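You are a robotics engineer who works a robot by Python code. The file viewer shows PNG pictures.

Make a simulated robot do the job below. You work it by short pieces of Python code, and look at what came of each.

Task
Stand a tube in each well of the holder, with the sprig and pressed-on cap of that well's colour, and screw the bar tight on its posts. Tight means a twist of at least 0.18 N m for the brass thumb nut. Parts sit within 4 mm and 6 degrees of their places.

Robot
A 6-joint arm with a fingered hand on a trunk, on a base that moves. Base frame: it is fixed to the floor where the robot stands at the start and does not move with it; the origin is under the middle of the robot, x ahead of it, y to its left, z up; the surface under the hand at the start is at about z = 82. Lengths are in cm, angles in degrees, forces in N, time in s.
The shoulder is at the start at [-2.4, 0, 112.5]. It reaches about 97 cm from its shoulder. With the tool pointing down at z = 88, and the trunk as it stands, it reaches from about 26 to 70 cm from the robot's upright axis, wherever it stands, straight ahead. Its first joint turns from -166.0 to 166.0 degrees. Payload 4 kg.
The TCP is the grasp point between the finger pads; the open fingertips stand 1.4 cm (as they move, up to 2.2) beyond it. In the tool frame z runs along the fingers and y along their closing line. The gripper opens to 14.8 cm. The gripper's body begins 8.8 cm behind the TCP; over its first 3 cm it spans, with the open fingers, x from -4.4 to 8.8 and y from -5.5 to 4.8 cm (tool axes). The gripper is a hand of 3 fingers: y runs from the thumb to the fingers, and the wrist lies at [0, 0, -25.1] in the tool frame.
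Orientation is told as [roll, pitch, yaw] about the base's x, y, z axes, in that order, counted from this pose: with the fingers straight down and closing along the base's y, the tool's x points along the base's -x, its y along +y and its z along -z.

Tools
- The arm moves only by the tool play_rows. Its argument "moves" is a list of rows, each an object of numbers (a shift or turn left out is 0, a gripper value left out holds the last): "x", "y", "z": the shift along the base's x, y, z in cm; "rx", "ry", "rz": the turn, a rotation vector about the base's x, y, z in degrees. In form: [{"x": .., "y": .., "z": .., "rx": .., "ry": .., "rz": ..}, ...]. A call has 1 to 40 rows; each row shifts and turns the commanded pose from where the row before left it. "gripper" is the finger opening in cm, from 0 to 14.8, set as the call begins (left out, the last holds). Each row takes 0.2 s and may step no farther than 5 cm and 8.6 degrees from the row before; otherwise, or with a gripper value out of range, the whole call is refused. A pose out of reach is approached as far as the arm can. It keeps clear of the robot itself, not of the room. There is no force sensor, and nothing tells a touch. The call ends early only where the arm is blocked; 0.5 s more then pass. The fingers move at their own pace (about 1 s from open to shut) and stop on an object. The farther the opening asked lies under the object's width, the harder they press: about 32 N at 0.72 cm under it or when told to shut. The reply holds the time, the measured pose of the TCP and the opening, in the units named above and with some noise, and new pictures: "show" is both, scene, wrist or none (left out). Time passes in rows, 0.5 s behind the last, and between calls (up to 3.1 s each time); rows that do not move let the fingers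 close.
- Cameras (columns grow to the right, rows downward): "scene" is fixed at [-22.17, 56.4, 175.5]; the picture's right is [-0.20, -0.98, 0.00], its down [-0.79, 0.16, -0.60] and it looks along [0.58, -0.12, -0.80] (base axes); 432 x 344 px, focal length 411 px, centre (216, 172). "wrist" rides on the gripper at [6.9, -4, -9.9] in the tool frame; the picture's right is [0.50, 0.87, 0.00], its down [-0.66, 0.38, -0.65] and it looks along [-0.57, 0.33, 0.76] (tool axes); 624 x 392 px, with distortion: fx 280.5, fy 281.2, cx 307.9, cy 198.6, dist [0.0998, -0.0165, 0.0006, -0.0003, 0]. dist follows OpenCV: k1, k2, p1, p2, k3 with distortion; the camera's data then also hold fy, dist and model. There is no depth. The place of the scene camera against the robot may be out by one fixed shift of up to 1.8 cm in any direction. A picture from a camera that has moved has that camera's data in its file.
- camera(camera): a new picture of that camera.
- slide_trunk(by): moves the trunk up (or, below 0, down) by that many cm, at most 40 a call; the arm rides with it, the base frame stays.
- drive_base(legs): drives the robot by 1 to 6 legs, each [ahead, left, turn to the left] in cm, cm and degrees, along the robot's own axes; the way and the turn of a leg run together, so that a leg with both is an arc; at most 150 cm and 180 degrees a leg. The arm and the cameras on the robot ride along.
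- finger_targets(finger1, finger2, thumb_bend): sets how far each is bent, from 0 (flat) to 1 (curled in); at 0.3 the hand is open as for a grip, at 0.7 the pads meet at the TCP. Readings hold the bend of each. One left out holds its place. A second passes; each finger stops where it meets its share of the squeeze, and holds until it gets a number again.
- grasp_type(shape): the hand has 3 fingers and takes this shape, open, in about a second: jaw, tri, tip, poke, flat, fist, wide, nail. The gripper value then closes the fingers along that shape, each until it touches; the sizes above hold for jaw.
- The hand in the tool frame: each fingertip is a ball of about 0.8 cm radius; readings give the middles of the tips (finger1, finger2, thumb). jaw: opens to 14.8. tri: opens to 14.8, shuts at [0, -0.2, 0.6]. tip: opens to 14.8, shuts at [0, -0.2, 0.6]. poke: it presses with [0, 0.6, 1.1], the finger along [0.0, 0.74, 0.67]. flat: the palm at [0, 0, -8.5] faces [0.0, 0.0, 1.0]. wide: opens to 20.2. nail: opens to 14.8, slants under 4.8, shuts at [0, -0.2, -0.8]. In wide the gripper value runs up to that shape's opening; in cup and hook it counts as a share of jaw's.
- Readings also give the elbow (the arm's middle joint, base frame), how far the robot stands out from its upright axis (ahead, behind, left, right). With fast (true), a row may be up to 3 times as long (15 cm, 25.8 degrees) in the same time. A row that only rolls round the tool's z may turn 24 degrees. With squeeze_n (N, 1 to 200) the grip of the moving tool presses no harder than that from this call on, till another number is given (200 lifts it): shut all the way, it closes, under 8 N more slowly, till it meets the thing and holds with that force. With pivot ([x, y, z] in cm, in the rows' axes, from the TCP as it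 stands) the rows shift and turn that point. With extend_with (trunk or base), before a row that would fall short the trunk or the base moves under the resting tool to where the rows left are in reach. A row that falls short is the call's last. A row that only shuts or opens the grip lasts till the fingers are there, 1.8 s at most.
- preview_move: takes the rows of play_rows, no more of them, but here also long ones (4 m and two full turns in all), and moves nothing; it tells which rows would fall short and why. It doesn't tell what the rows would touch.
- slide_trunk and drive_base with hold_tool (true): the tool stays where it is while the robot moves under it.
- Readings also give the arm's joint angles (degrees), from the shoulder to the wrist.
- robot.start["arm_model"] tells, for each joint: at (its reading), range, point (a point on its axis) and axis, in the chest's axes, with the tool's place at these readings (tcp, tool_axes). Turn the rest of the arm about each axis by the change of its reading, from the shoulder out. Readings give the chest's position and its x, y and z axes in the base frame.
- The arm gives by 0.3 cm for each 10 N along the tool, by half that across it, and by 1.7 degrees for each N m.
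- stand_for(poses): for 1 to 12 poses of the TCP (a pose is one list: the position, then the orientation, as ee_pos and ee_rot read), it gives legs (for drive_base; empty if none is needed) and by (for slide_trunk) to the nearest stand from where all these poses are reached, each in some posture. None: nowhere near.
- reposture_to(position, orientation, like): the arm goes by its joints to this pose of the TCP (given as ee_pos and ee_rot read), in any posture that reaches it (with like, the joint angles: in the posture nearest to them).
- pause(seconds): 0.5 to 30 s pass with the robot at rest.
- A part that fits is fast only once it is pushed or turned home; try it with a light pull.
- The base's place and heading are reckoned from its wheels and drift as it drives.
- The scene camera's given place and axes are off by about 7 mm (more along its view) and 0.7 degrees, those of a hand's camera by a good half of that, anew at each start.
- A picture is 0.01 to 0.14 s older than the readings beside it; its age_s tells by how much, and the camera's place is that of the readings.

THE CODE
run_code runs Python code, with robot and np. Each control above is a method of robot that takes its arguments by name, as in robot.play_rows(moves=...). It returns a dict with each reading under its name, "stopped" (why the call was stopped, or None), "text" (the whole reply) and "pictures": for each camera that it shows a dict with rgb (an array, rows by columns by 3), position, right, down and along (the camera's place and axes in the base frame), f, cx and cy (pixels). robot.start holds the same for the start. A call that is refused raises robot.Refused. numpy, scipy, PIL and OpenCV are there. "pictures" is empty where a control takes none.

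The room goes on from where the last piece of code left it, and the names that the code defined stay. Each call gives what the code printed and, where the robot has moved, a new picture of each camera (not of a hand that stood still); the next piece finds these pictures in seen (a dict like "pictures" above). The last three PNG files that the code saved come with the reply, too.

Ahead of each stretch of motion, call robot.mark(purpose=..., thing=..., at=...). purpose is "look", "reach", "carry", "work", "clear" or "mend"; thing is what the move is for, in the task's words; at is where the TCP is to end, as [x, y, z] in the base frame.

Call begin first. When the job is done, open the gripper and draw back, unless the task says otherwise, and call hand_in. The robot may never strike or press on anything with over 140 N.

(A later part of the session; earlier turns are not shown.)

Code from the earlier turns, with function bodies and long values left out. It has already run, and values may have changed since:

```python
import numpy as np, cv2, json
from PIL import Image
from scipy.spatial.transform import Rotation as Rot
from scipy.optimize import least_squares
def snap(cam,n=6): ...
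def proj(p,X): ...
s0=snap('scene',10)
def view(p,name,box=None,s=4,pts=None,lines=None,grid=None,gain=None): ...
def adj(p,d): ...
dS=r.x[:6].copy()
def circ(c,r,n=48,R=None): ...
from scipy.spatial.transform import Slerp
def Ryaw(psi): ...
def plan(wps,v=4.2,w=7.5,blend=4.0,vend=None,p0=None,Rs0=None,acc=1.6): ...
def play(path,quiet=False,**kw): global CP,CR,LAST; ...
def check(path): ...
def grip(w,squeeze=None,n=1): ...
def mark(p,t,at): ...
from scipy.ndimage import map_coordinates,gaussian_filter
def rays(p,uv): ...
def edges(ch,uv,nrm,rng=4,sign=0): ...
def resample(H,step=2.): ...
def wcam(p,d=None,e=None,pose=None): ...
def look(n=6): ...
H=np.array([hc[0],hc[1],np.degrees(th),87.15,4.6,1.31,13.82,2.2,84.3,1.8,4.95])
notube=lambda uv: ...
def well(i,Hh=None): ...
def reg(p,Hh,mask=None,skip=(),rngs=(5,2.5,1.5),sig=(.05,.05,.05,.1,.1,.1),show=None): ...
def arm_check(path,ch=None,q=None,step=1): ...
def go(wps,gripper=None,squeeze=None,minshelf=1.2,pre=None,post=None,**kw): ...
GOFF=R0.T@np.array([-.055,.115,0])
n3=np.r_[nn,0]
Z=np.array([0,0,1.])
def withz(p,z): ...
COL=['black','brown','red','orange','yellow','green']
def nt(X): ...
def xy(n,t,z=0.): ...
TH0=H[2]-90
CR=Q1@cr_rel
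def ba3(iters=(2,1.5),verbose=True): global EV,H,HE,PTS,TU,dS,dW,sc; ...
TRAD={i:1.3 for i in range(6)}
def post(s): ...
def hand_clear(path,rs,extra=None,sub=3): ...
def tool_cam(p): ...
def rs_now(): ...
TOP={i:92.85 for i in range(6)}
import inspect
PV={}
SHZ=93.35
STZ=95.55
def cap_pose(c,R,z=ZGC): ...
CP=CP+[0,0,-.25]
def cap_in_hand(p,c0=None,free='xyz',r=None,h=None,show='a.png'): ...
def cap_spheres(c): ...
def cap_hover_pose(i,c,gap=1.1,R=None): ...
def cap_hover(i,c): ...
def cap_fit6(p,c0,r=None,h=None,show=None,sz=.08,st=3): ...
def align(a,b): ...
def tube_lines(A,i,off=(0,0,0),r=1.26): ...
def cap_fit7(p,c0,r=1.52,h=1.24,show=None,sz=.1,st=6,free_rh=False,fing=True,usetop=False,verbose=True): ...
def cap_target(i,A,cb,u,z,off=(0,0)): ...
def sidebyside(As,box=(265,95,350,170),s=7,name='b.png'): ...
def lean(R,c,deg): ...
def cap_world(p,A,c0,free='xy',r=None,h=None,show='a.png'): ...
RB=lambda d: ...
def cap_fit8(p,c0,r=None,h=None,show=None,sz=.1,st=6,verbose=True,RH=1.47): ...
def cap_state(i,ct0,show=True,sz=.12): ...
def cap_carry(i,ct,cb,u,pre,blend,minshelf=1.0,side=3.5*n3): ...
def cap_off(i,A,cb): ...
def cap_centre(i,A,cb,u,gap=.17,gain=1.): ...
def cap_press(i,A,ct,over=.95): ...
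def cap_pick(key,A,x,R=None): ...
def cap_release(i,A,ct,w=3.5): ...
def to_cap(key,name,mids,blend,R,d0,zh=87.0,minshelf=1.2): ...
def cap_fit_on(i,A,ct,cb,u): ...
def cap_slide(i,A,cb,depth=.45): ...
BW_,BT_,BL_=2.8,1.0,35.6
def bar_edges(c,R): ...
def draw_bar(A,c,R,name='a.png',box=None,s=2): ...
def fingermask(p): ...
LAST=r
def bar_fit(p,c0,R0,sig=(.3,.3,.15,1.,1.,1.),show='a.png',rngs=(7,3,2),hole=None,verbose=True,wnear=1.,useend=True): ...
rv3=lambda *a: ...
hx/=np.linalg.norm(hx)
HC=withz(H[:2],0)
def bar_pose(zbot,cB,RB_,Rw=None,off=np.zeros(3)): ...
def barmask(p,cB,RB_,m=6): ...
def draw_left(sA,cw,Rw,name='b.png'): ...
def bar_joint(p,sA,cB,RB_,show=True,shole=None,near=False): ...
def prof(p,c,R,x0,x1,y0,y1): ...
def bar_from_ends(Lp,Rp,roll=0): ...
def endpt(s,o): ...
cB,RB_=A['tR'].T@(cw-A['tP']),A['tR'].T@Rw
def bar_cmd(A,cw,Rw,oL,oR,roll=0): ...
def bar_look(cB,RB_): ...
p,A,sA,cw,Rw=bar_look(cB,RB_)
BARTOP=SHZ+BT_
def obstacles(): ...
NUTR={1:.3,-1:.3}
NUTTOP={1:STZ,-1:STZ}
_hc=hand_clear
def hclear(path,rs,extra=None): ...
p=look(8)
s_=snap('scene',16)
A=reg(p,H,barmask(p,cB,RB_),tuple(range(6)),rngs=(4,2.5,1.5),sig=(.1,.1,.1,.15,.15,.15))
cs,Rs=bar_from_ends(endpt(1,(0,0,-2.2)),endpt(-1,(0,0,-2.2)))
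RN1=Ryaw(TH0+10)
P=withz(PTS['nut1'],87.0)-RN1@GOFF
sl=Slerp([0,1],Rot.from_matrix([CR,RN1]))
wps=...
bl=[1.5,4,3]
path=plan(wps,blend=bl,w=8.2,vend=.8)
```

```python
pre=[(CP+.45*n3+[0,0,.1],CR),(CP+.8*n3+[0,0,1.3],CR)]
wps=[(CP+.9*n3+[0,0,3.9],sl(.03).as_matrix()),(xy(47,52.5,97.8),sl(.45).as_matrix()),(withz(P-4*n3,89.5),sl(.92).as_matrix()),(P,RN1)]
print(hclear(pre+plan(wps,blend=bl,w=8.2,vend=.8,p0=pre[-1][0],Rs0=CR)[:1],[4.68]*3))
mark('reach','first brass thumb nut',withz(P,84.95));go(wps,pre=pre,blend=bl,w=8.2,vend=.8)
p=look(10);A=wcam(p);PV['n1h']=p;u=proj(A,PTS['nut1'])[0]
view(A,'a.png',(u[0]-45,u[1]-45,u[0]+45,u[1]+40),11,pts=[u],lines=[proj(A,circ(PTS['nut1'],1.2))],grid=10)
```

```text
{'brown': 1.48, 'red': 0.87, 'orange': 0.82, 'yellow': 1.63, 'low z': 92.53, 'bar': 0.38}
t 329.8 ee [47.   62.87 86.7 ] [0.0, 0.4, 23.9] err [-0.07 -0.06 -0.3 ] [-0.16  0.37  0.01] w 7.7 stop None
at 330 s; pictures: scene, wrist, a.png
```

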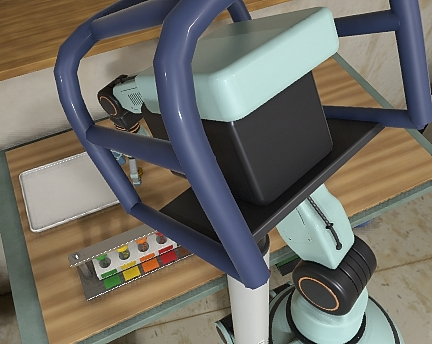

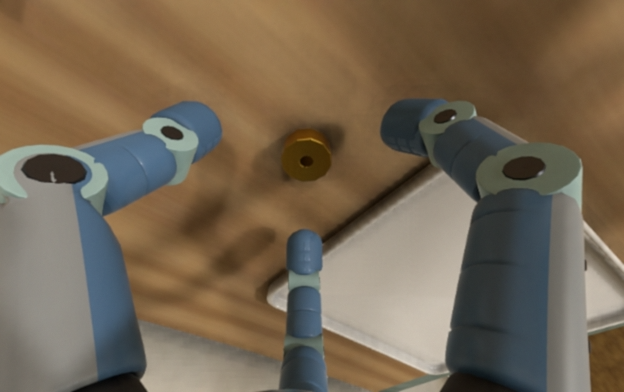

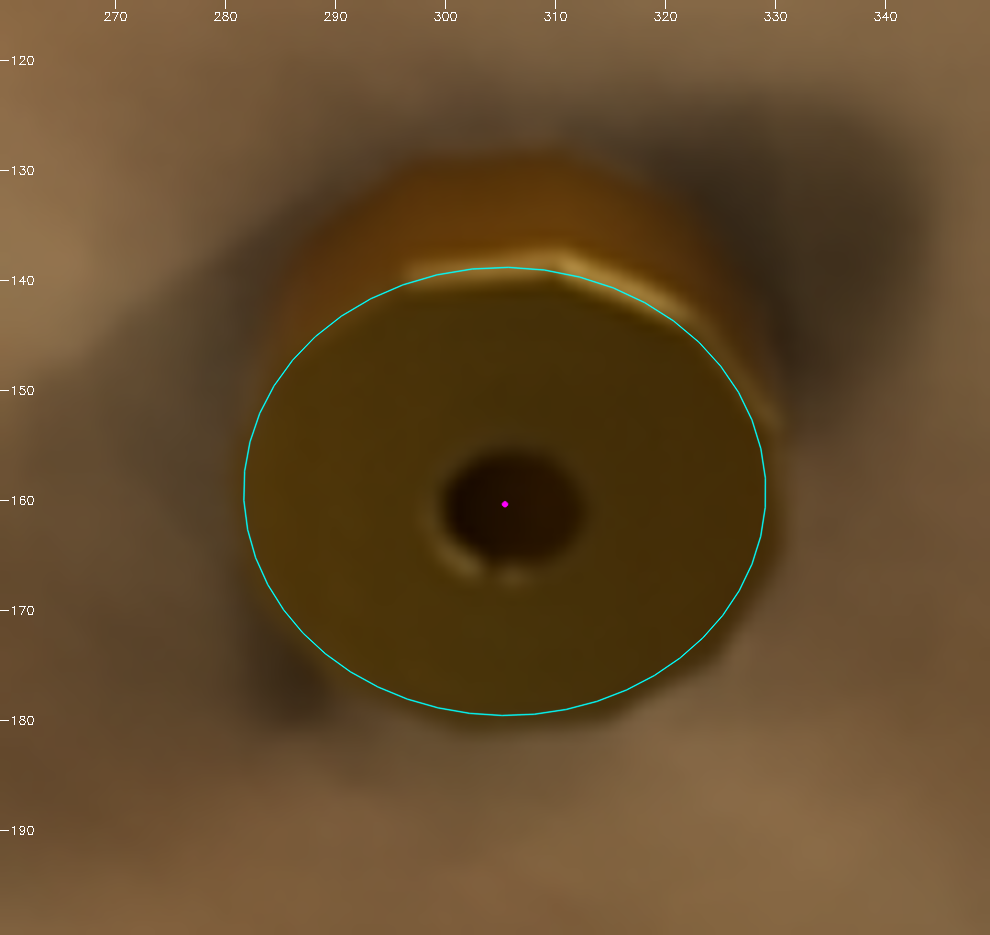

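```python
NA,NH=1.25,1.1
def nut_verts(c,R,ph,a=None,h=None,inset=0):
    a=(a or NA)-inset;h=h or NH;an=np.radians(ph+30*np.arange(12));V=a/np.cos(np.pi/12)*np.c_[np.cos(an),np.sin(an),0*an]
    return c+V@R.T,c+(V+[0,0,h])@R.T
def hull_of(C,T,B):
    U=proj(C,np.r_[T,B]);return U[cv2.convexHull(U.astype(np.float32),returnPoints=False)[:,0]]
def poly_d(U,E):
    D=np.roll(U,-1,0)-U;N=np.c_[D[:,1],-D[:,0]];N/=np.linalg.norm(N,axis=1)[:,None]+1e-9;N*=np.sign(((U-U.mean(0))*N).sum(1))[:,None]
    return ((E[:,None]-U[None])*N[None]).sum(2).max(1)
def nut_fit(p,c0,tilt0=(0,0),ph0=None,sig=(.3,.3,.15),st=4.,free_size=False,show='a.png',held=True,usehole=True,verbose=True):
    At=tool_cam(p);im=p['rgb'].astype(float);lum=im[...,:2].mean(2);chroma=(im[...,0]-im[...,2])/(im[...,0]+im[...,2]+8)*150;FM=fingermask(p) if held else np.zeros((392,624),bool)
    def unp(x):return x[:3],align(Z,np.r_[np.radians(x[3:5]),1]/np.linalg.norm(np.r_[np.radians(x[3:5]),1])),x[5],x[6],x[7]
    def obs(x,rng):
        c,R,ph,a,h=unp(x);T,B=nut_verts(c,R,ph,a,h);Q,N=resample(hull_of(At,T,B),1.0);E,s_=edges(chroma,Q,N,rng);ok=(s_>4)&~FM[E[:,1].astype(int),E[:,0].astype(int)];E=E[ok]
        T2=proj(At,nut_verts(c,R,ph,a,h,.04)[0]);Q,N=resample(T2[cv2.convexHull(T2.astype(np.float32),returnPoints=False)[:,0]],1.0);u0=proj(At,c)[0];ok=(N[:,1]<-.72)&~FM[Q[:,1].astype(int),Q[:,0].astype(int)];Q,N=Q[ok],N[ok]
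        t_=np.arange(-rng,rng+.01,.2);QQ=Q[:,None]+t_[None,:,None]*N[:,None];g=lambda o:map_coordinates(lum,[(QQ+o*N[:,None])[...,1],(QQ+o*N[:,None])[...,0]],order=3,mode='nearest')
        G=gaussian_filter(g(0)-np.maximum(g(2.5),g(-2.5)),(0,1.5));k=G.argmax(1);Hh=QQ[np.arange(len(k)),k][(G.max(1)>4)&(k>0)&(k<len(t_)-1)]
        Eh=np.zeros((0,2))
        if usehole:
            U=proj(At,circ(c,.325,24,R))[:-1];N=U-u0;N/=np.linalg.norm(N,axis=1)[:,None];Eh,s_=edges(lum,U,N,min(rng,3),sign=1);Eh=Eh[(s_>2)&(N[:,1]<.3)]
        return E,Hh,Eh
    def res(x,E,Hh,Eh,parts=False):
        c,R,ph,a,h=unp(x);T,B=nut_verts(c,R,ph,a,h);T2=proj(At,nut_verts(c,R,ph,a,h,.04)[0])
        r=[poly_d(hull_of(At,T,B),E)/.6,poly_d(T2,Hh)/.8 if len(Hh) else np.zeros(0)]
        if len(Eh):d=rays(At,Eh);t=((c-At['position'])@R[:,2])/(d@R[:,2]);r.append((np.linalg.norm(At['position']+d*t[:,None]-c,axis=1)-.33)*20/1.2)
        r+=[(x[:3]-c0)/np.array(sig),(x[3:5]-tilt0)/st,(x[6:]-[NA,NH])/(.2 if free_size else .001)]
        return r if parts else np.concatenate(r)
    best=None
    for ph in([ph0] if ph0 is not None else(0,10,20)):
        x=np.r_[c0,tilt0,ph,NA,NH].astype(float)
        for rng in(6,3,1.5):
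            O=obs(x,rng);s=least_squares(res,x,args=O,loss='soft_l1',x_scale=[.1,.1,.1,1,1,3,.1,.1]);x=s.x
        sc_=s.cost/len(O[0])
        if best is None or sc_<best[0]:best=(sc_,x,O)
    _,x,O=best;c,R,ph,a,h=unp(x)
    if verbose:print('nut top',np.round(c,2),'tilt',np.round(x[3:5],1),'phase',round(ph%30,1),'size',np.round(x[6:],3),[len(o) for o in O],np.median(np.abs(res(x,*O,True)[0]*.6)).round(2))
    T,B=nut_verts(c,R,ph,a,h);u=proj(At,c)[0];im_=view(At,show,(u[0]-42,u[1]-48,u[0]+42,u[1]+36),7,pts=np.concatenate(O),lines=[proj(At,np.r_[T,T[:1]]),proj(At,circ(c,.33,24,R))],gain=1)
    return c,c+R[:,2]*h,R[:,2],ph%30,im_[:581,:581]
ims=[]
for k in('n1h','bl2','bl','bg3'):
    a=wcam(PV[k]);key='nut1' if k=='n1h' else 'nut2';c,cb,u,ph,im_=nut_fit(PV[k],a['tR'].T@(PTS[key]-a['tP']),np.degrees(a['tR'].T@-Z)[:2],sig=(.3,.3,.05),st=.2,free_size=True,show=None);print('  world',nt(a['tP']+a['tR']@c));ims.append(im_)
Image.fromarray(np.vstack([np.hstack(ims[:2]),np.hstack(ims[2:])])).save('a.png')
```

```text
nut top [0.01 0.23 2.02] tilt [-0.5  0.6] phase 8.1 size [1.24 0.99] [154, 33, 15] 0.18
  world [60.71 49.92 84.69]
nut top [-4.78 -7.11  3.99] tilt [-0.7 -0. ] phase 16.7 size [1.22 1.01] [134, 37, 15] 0.14
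  world [51.64 21.99 84.69]
nut top [-4.72 -7.37  4.22] tilt [-0.5 -0. ] phase 16.4 size [1.23 1.01] [103, 39, 15] 0.12
  world [51.58 22.02 84.69]
nut top [-4.88 -8.46  0.85] tilt [-0.8  0.3] phase 15.6 size [1.23 1.03] [191, 54, 15] 0.09
  world [51.63 22.   84.69]
at 330 s; pictures: a.png
```

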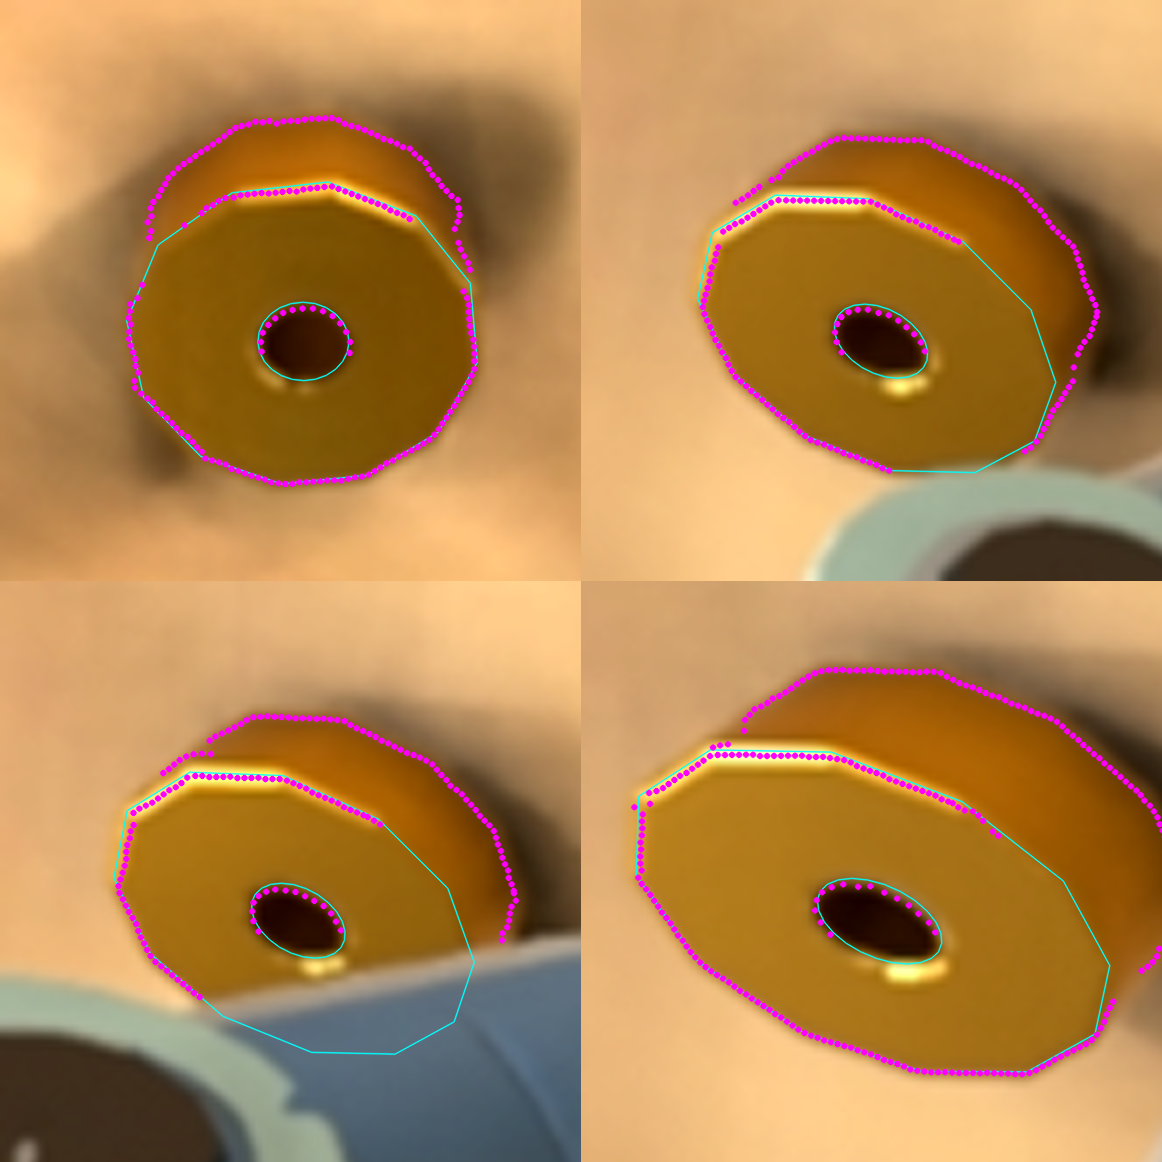

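```python
NA,NH,NTOT=1.23,1.0,1.3
src=inspect.getsource(nut_fit).replace("-.33)*20/1.2","-.29)*20/2.0").replace("circ(c,.325,24,R)","circ(c,.3,24,R)");exec(src)
PTS['nut2']=xy(51.62,22.0,84.7)
NT0=np.array([.05,.1,.2])
def nut_pick(key,p,A):
    c,cb,u,ph,_=nut_fit(p,A['tR'].T@(PTS[key]-A['tP']),np.degrees(A['tR'].T@-Z)[:2],sig=(.3,.3,.05),st=.2,show=None);X=A['tP']+A['tR']@c
    R=CR@rv3(0,0,ph-15);T=CP+(X-A['tR']@rv3(0,0,ph-15)@NT0-A['tP']);print(T-CP,ph)
    go([(withz(T,T[2]+1.2),R),(T,R)],v=1.2,acc=.4,vend=.3,blend=.5,gripper=3.5)
    p=look();A=wcam(p);c,cb,u,ph,_=nut_fit(p,A['tR'].T@(X-A['tP']),np.degrees(A['tR'].T@-Z)[:2],ph0=15,sig=(.3,.3,.1),st=.2,show='b.png');print(A['tP'])
    if not(0<c[2]<.36 and np.linalg.norm(c[:2]-NT0[:2])<.35):print('check');return None
    r=grip(0,squeeze=22,n=2);print(r['fingertips']);p=look();return nut_fit(p,np.r_[NT0[:2],c[2]],ph0=ph,sig=(.3,.3,.1))
res=nut_pick('nut1',p,A)
```

```text
nut top [0.02 0.22 2.  ] tilt [-0.5  0.8] phase 7.6 size [1.23 1.  ] [154, 33, 15] 0.2
[-0.03  0.12 -1.8 ] 7.590121132049334
t 331.3 ee [47.09 62.92 84.9 ] [-0.1, 0.3, 31.4] err [ 0.05 -0.13 -0.3 ] [-0.24  0.2   0.1 ] w 3.21 stop None
nut top [ 0.02 -0.08  0.29] tilt [-0.9  0.5] phase 13.7 size [1.23 1.  ] [106, 43, 15] 0.22
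[47.11 62.94 84.95]
t 332.7 ee [47.09 62.92 84.88] [-0.1, 0.3, 31.4] err [ 0.05 -0.13 -0.32] [-0.24  0.2   0.1 ] w 2.1 stop None
[[1.55, 0.88, 0.66], [-1.51, 0.76, 0.58], [-0.09, -1.71, 0.46]]
nut top [0.08 0.07 0.14] tilt [ 0. -0.] phase 12.6 size [1.23 1.  ] [60, 28, 15] 0.25
at 333 s; pictures: scene, wrist, b.png, a.png
```

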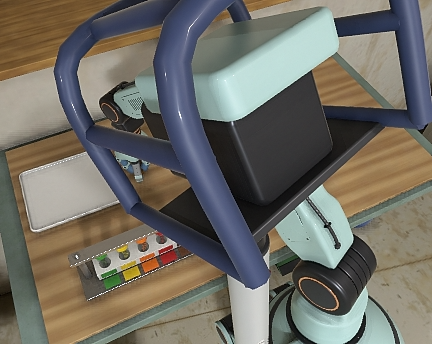

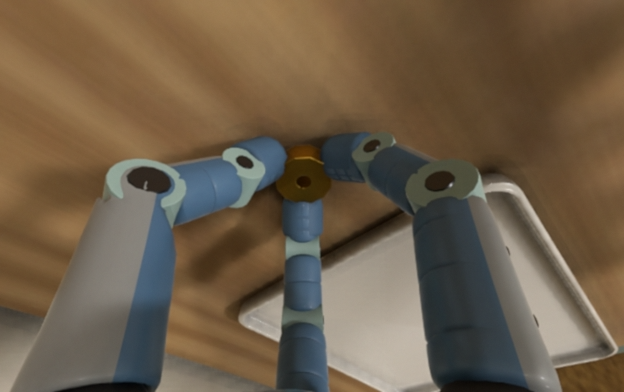

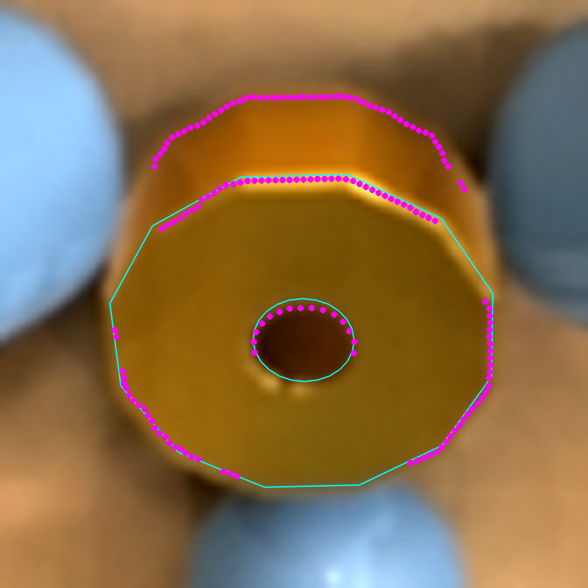

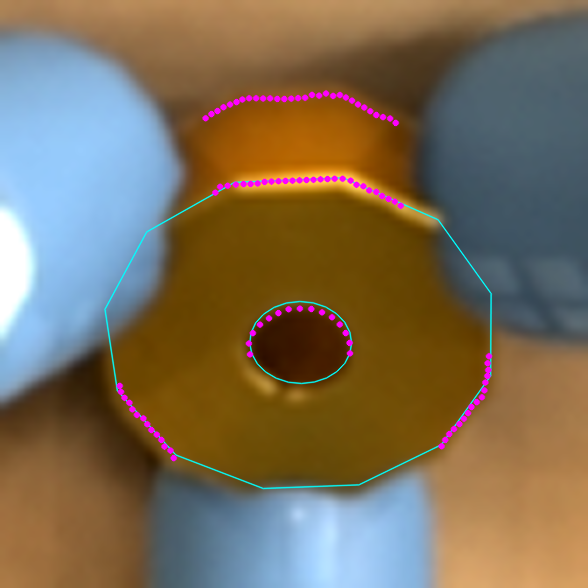

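```python
import inspect
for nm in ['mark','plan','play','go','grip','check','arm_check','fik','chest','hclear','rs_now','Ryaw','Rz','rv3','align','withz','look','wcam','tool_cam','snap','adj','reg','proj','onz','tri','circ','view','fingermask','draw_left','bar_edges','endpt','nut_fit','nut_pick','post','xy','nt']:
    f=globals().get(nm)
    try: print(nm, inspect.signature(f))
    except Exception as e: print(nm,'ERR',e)
print(CP,CR)
print({k:v for k,v in LAST.items() if k not in('pictures','text')})
print(LAST['text'])
print(post(1),post(-1),H,HC,hx,NUTR,NUTTOP,GOFF)
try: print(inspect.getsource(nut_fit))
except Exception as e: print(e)
```

```text
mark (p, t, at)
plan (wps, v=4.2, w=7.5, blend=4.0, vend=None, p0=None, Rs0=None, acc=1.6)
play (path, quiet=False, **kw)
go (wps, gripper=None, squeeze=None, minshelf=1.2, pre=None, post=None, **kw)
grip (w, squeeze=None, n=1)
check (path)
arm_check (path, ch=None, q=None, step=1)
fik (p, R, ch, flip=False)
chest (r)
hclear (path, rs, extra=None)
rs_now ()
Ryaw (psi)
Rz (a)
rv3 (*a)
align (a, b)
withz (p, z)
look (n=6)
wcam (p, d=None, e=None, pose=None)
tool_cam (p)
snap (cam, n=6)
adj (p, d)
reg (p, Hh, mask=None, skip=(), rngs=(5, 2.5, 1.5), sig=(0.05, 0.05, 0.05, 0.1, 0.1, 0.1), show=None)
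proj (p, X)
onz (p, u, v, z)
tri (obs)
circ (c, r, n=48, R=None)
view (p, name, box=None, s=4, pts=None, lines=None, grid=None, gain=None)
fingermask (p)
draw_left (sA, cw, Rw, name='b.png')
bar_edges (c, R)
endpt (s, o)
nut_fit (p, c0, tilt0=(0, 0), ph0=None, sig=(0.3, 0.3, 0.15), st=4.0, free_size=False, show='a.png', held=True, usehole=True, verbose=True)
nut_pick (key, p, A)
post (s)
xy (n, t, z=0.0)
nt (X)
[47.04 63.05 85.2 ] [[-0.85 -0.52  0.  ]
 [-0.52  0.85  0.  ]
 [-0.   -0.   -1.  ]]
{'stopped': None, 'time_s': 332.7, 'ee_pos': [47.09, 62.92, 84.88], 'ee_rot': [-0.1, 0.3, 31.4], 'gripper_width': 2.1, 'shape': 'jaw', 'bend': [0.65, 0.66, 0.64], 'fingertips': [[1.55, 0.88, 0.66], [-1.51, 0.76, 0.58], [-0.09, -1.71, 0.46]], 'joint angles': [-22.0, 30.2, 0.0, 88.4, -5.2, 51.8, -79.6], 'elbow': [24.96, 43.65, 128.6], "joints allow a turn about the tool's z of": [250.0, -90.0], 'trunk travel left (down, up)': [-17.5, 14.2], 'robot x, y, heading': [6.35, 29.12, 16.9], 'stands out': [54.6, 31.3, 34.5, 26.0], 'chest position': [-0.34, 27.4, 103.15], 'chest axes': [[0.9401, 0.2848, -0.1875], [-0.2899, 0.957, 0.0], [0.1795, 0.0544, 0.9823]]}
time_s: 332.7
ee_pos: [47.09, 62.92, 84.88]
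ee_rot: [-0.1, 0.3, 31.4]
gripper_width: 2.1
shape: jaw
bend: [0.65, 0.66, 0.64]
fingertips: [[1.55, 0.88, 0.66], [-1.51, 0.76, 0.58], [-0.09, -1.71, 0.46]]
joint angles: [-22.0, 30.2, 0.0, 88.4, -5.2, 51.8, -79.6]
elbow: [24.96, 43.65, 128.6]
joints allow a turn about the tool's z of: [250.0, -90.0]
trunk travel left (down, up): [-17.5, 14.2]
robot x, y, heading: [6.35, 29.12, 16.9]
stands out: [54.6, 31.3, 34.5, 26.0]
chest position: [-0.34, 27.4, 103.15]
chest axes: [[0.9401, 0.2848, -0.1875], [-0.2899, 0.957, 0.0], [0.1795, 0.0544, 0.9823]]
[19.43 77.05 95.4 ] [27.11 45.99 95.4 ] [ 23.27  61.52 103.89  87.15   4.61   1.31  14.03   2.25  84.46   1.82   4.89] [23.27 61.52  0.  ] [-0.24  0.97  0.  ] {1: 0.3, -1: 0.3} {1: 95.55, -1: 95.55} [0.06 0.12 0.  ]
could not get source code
at 333 s; pictures: none, as the robot has not moved
```

```python
p=look(4)
sA=snap('scene',4)
view(p,'a.png',s=2)
view(sA,'b.png',s=3)
print(res[:4])
print(p.keys(), sA.keys())
print(cs,Rs)
for s in (1,-1): print(post(s), nt(post(s)), endpt(s,0) if False else '')
print(dS, s0.keys())
import dis
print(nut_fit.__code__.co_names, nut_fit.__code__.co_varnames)
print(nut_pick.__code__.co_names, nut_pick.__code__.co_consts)
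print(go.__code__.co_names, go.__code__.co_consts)
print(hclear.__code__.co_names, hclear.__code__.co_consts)
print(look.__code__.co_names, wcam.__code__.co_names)
```

```text
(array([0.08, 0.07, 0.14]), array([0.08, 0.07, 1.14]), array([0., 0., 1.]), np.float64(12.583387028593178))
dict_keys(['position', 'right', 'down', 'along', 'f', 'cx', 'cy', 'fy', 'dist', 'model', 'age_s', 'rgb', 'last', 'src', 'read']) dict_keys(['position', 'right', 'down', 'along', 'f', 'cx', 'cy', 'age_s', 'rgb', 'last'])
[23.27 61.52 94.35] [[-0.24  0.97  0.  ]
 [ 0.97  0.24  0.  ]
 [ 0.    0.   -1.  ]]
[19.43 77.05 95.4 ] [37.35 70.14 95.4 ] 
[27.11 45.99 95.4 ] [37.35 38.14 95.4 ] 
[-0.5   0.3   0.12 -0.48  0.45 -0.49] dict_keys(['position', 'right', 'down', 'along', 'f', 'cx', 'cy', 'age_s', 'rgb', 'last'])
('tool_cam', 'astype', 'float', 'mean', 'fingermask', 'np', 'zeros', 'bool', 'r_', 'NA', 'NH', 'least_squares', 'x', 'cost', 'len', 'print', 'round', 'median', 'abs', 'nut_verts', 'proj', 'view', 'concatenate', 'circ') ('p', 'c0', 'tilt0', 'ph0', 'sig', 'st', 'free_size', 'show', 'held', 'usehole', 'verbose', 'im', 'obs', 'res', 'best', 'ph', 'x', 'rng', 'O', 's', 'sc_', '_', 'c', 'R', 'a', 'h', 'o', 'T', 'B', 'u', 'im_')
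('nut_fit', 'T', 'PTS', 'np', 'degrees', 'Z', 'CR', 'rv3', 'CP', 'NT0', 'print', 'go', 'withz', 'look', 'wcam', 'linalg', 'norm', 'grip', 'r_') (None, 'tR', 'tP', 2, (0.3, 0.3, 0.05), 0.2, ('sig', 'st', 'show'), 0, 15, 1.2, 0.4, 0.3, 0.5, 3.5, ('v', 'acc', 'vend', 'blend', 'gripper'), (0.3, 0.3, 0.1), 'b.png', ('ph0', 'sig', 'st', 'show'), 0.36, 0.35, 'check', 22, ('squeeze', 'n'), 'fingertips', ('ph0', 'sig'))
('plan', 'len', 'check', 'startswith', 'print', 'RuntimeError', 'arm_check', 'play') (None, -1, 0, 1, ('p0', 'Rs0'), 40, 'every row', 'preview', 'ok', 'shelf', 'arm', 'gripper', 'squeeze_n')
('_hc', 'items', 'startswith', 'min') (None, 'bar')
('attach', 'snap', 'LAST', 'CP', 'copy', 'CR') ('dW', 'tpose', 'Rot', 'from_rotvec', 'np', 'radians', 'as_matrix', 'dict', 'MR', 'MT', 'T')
at 333 s; pictures: a.png, b.png
```

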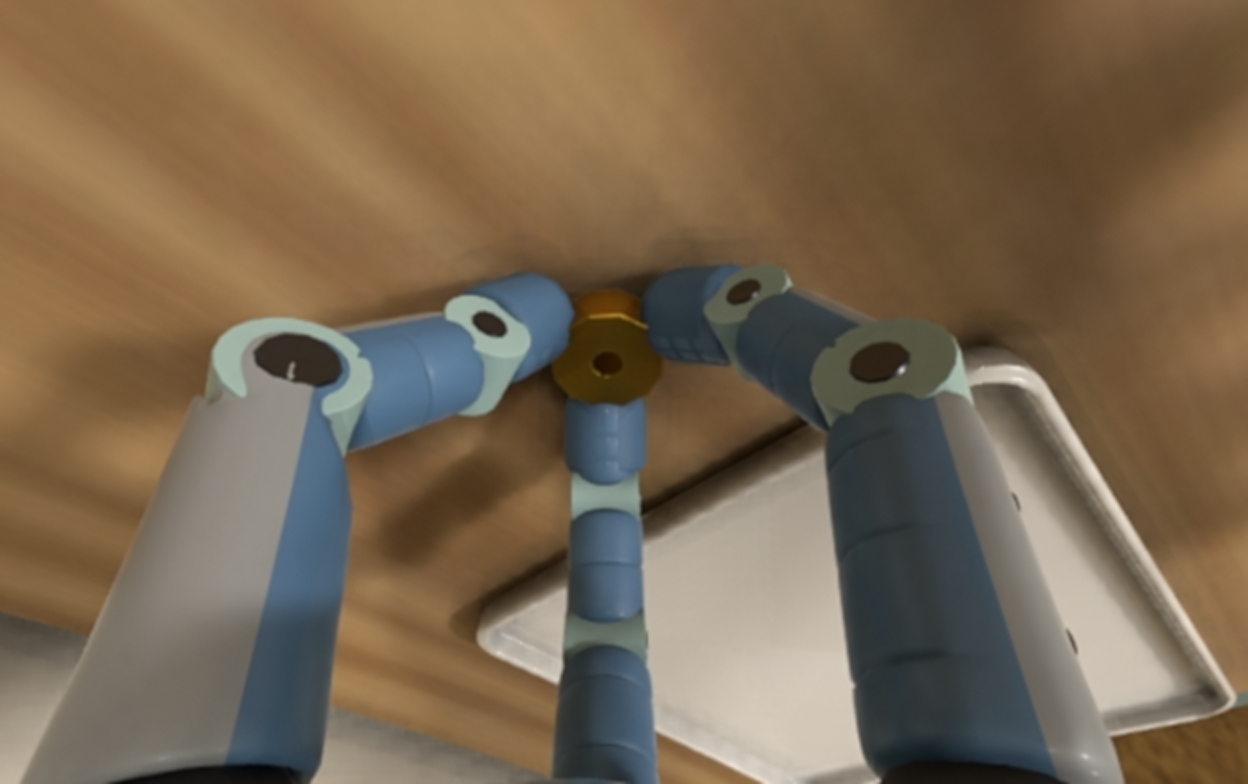

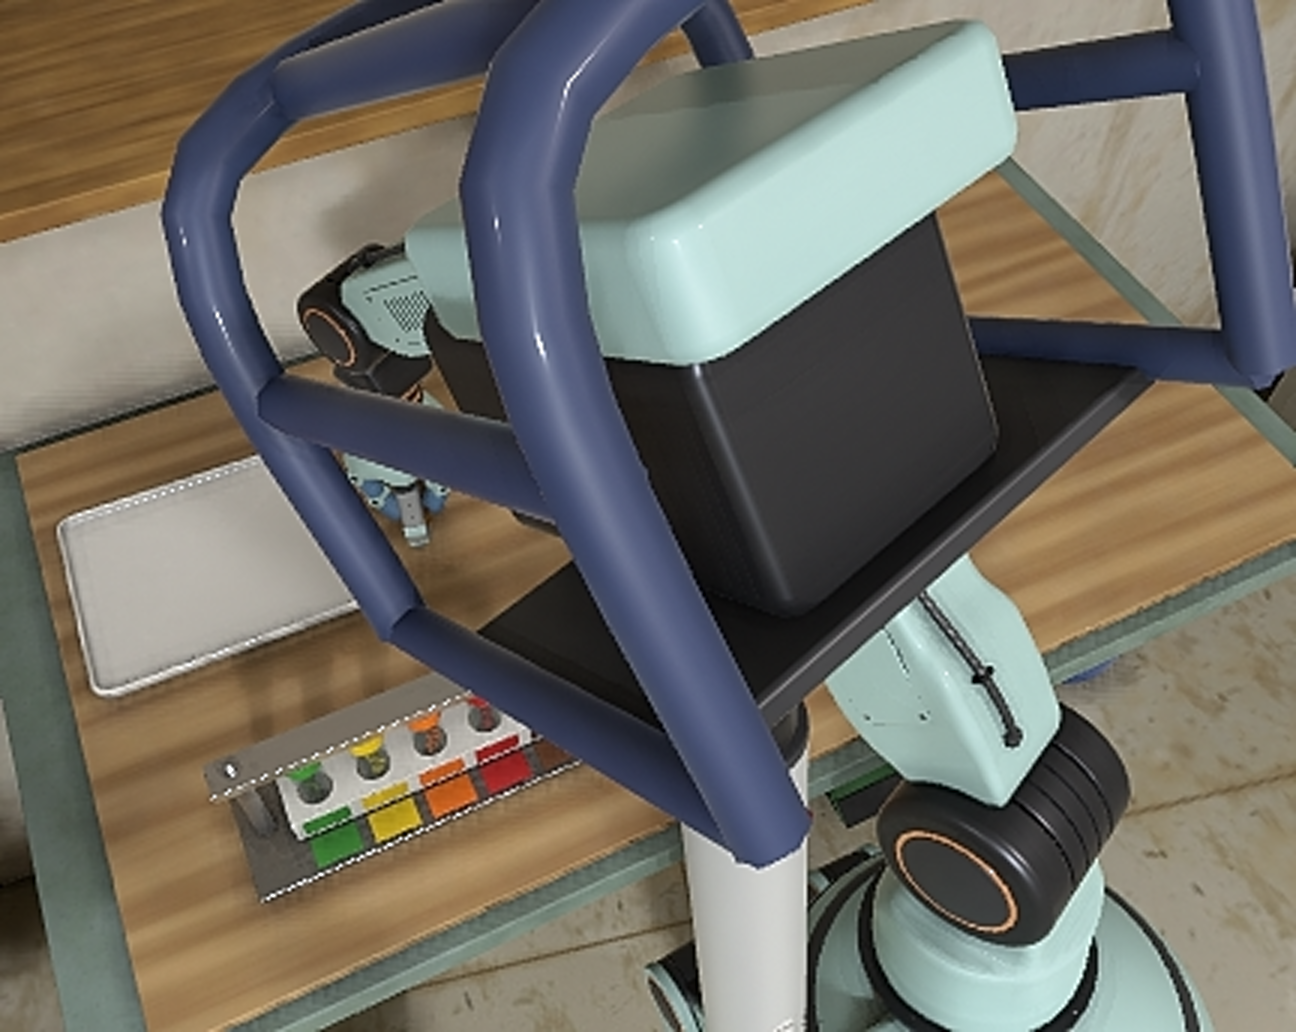

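```python
NT1=res[0].copy()
RL=Ryaw(TH0+130)
PL=post(1)
hov=withz(PL,99.6)-RL@np.r_[NT1[:2],0]
def Rmid(psi): return Ryaw(TH0+psi)
wps=[(CP+Z*2.5,CR),(xy(54,54.5,92.5),Rmid(45)),(xy(45,63,100.5),Rmid(90)),(hov+Z*1.0,Rmid(127)),(hov,RL)]
path=plan(wps,v=4.0,w=8.0,blend=3.0)
print(len(path))
print(check(path))
print(arm_check(path))
print(hclear(path,rs_now()))
for P_,R_ in path: print(nt(P_), np.degrees(np.arctan2(-R_[1,0],-R_[0,0]))-TH0)
print(TH0)
```

```text
17
every row is in reach
{'ok': True, 'shelf': np.float64(4.1951068160639835), 'qmin': array([ -58.59,   14.59,    0.  ,   87.76,  -10.04,   52.99, -154.99]), 'qmax': array([-22.11,  29.31,   0.  ,  94.09,  -5.08,  67.86, -79.63]), 'qend': array([ -58.48,   17.88,    0.  ,   90.15,  -10.04,   66.59, -154.99]), 'dq': np.float64(5.336496579036776)}
{'low z': 84.77}
[60.8  49.92 86.22] 17.409878867950667
[60.24 50.3  88.1 ] 19.690138214510988
[58.32 51.59 89.45] 27.462893486236887
[56.35 52.91 90.84] 35.4516441684069
[54.42 54.26 92.23] 43.440394850576645
[52.71 55.71 93.64] 51.42914553274666
[51.12 57.22 95.06] 59.41789621491668
[49.52 58.73 96.48] 67.40664689708672
[47.92 60.24 97.9 ] 75.39539757925681
[46.32 61.75 99.32] 83.38414826142684
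[ 44.71  63.28 100.35] 91.37289894359688
[ 43.06  64.83 100.53] 99.36164962576692
[ 41.41  66.4  100.55] 107.35040030793697
[ 39.76  67.96 100.57] 115.33915099010699
[ 38.17  69.47 100.59] 123.05308007380827
[ 37.35  70.24 100.22] 128.12202584762258
[37.35 70.25 99.6 ] 130.00000000000003
13.88612039125826
at 333 s; pictures: scene, wrist
```

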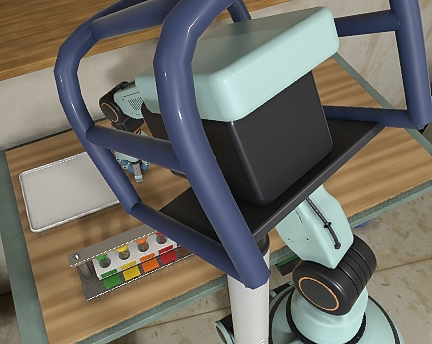

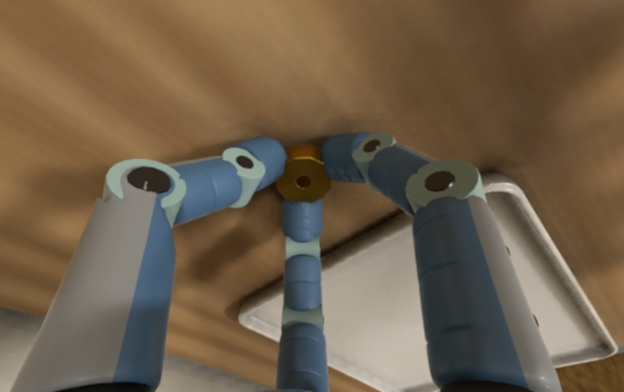

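```python
mark('carry','brass thumb nut (left post)',withz(PL,96.9))
go(wps,v=4.0,w=8.0,blend=3.0)
p=look(6); PV['n1h']=p
res=nut_fit(p,NT1,ph0=12.6,sig=(0.3,0.3,0.15),show='c.png')
w=wcam(p)
L=[circ(withz(PL,95.55),0.19),circ(withz(PL,95.4),0.3),circ(withz(PL,94.35),0.3)]+list(bar_edges(cs,Rs)) if False else [circ(withz(PL,95.55),0.19),circ(withz(PL,95.4),0.3),circ(withz(PL,94.35),0.3)]
view(w,'a.png',s=2,lines=L)
print(type(bar_edges(cs,Rs)), np.shape(bar_edges(cs,Rs)))
print(LAST['ee_pos'],LAST['ee_rot'],LAST['joint angles'],CP)
```

```text
t 336.6 ee [19.43 77.24 99.33] [-0.1, 0.0, 144.1] err [ 0.03  0.08 -0.27] [ 0.08 -0.06  0.21] w 2.1 stop None
nut top [0.13 0.06 0.01] tilt [-0. -0.] phase 10.4 size [1.23 1.  ] [69, 12, 15] 0.16
Traceback (most recent call last):
  File "code188", line 8, in <module>
    print(type(bar_edges(cs,Rs)), np.shape(bar_edges(cs,Rs)))
                                  ~~~~~~~~^^^^^^^^^^^^^^^^^^
ValueError: setting an array element with a sequence. The requested array has an inhomogeneous shape after 1 dimensions. The detected shape was (5,) + inhomogeneous part.
at 337 s; pictures: scene, wrist, c.png, a.png
```

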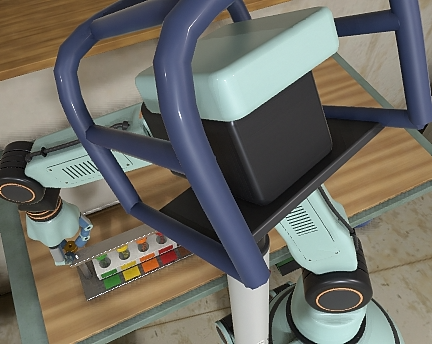

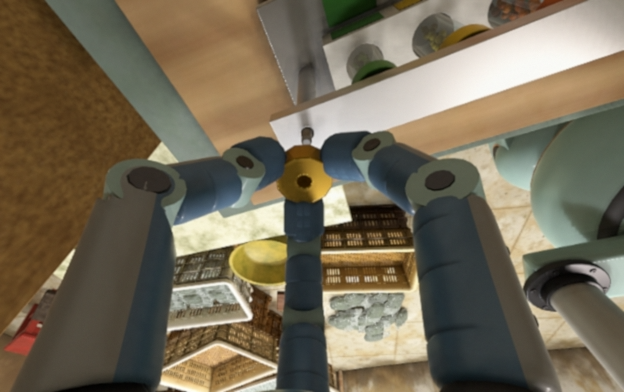

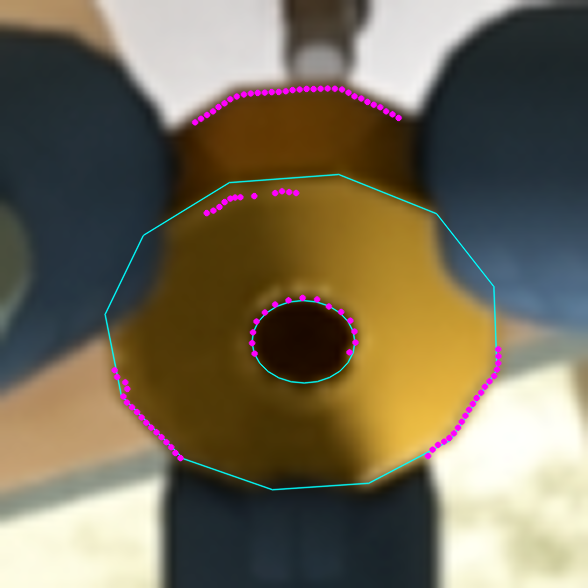

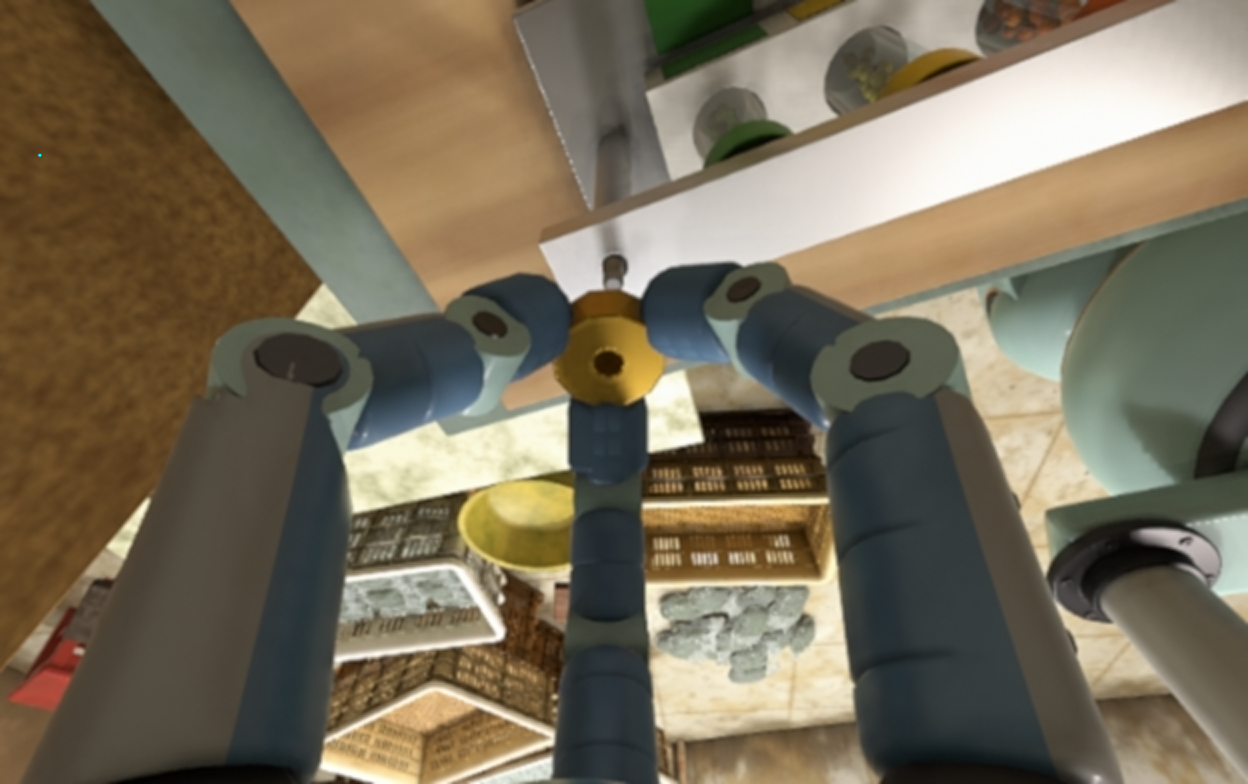

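```python
be=bar_edges(cs,Rs)
print([ (type(b), np.shape(b) if not isinstance(b,tuple) else [np.shape(x) for x in b]) for b in be])
L=[proj(w,c) for c in [circ(withz(PL,95.55),0.19),circ(withz(PL,95.4),0.3),circ(withz(PL,94.35),0.3)]]
# bar top outline
def bar_outline():
    c=withz(cs,94.35); ax=Rs[:,0]; ay=Rs[:,1]
    cor=[c+ax*a*17.8+ay*b*1.415 for a,b in((1,1),(1,-1),(-1,-1),(-1,1),(1,1))]
    return [np.linspace(cor[i],cor[i+1],60) for i in range(4)]
L+= [proj(w,e) for e in bar_outline()]
view(w,'a.png',box=(260,90,380,210),s=8,lines=L)
view(w,'b.png',box=(260,90,380,210),s=8)
print(w['tP'],w['tR'])
try:
    r=reg(p,H,barmask,tuple(range(6)),show='c.png'); print(r)
except Exception as e: print('reg',e)
```

```text
[(<class 'numpy.ndarray'>, (60, 3)), (<class 'numpy.ndarray'>, (60, 3)), (<class 'numpy.ndarray'>, (60, 3)), (<class 'numpy.ndarray'>, (2, 3)), (<class 'numpy.ndarray'>, (25, 3))]
[19.47 77.27 99.45] [[ 0.81 -0.59  0.  ]
 [-0.59 -0.81  0.  ]
 [ 0.   -0.   -1.  ]]
reg barmask() missing 2 required positional arguments: 'cB' and 'RB_'
at 337 s; pictures: a.png, b.png
```

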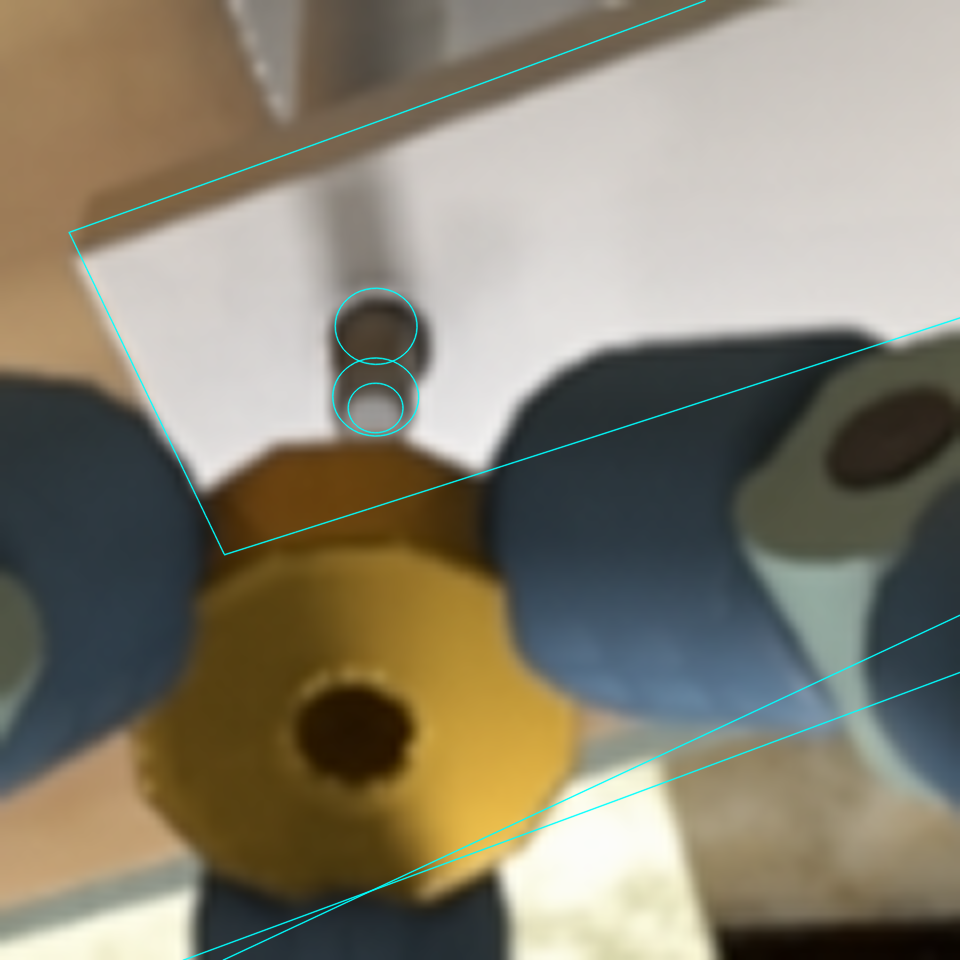

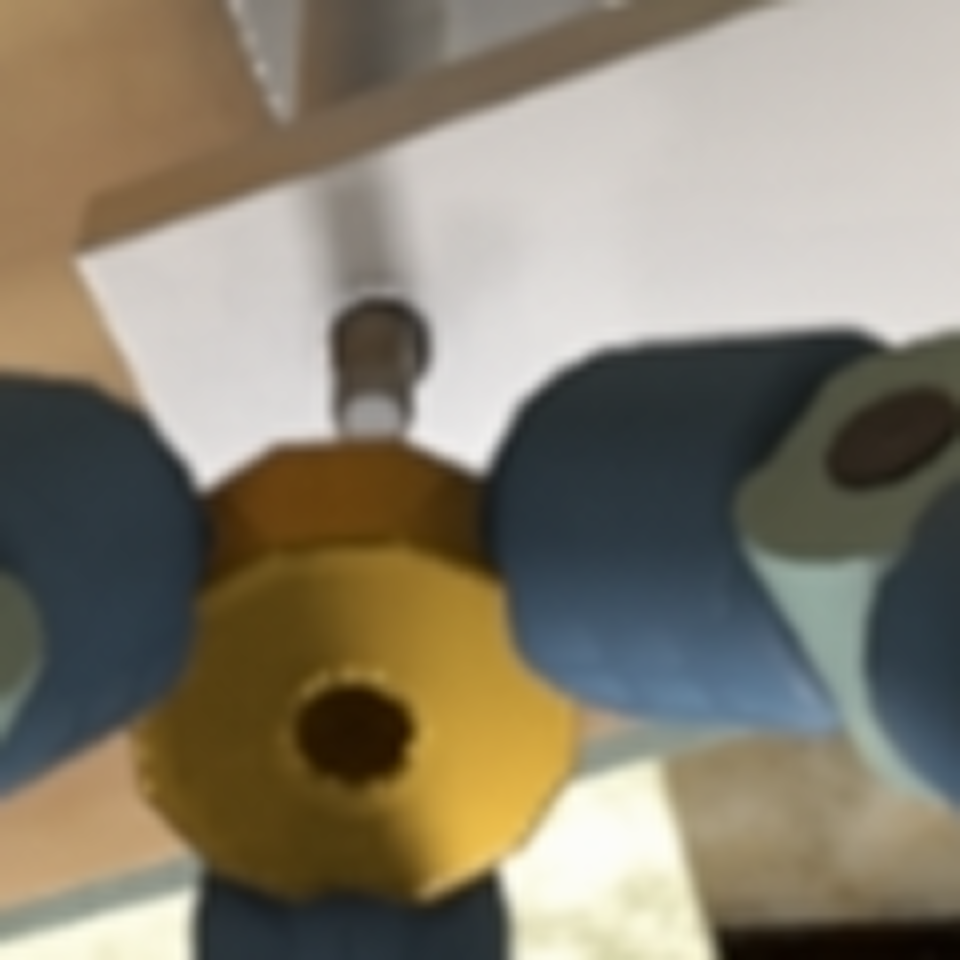

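```python
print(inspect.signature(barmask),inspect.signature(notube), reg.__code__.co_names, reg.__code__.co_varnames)
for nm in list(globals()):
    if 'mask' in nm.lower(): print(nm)
a=inspect.signature(barmask).parameters
print(list(a))
sA=adj(dict(s0,rgb=snap('scene',10)['rgb']),dS)
nutw=w['tP']+w['tR']@res[0]
L=[proj(sA,c) for c in [circ(withz(PL,95.55),0.19),circ(withz(PL,94.35),0.3),circ(nutw,1.25),circ(nutw-Z*1.0,1.25)]]+[proj(sA,e) for e in bar_outline()]
view(sA,'a.png',box=(55,228,100,273),s=20,lines=L)
view(sA,'b.png',box=(55,228,100,273),s=20)
print(nutw, PL)
```

```text
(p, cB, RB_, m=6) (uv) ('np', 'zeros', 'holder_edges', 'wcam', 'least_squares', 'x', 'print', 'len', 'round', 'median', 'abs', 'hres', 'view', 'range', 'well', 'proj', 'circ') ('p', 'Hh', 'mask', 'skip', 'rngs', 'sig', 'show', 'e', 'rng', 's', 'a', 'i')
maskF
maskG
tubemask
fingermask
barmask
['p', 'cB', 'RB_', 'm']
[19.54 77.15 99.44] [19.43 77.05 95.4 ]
at 337 s; pictures: a.png, b.png
```

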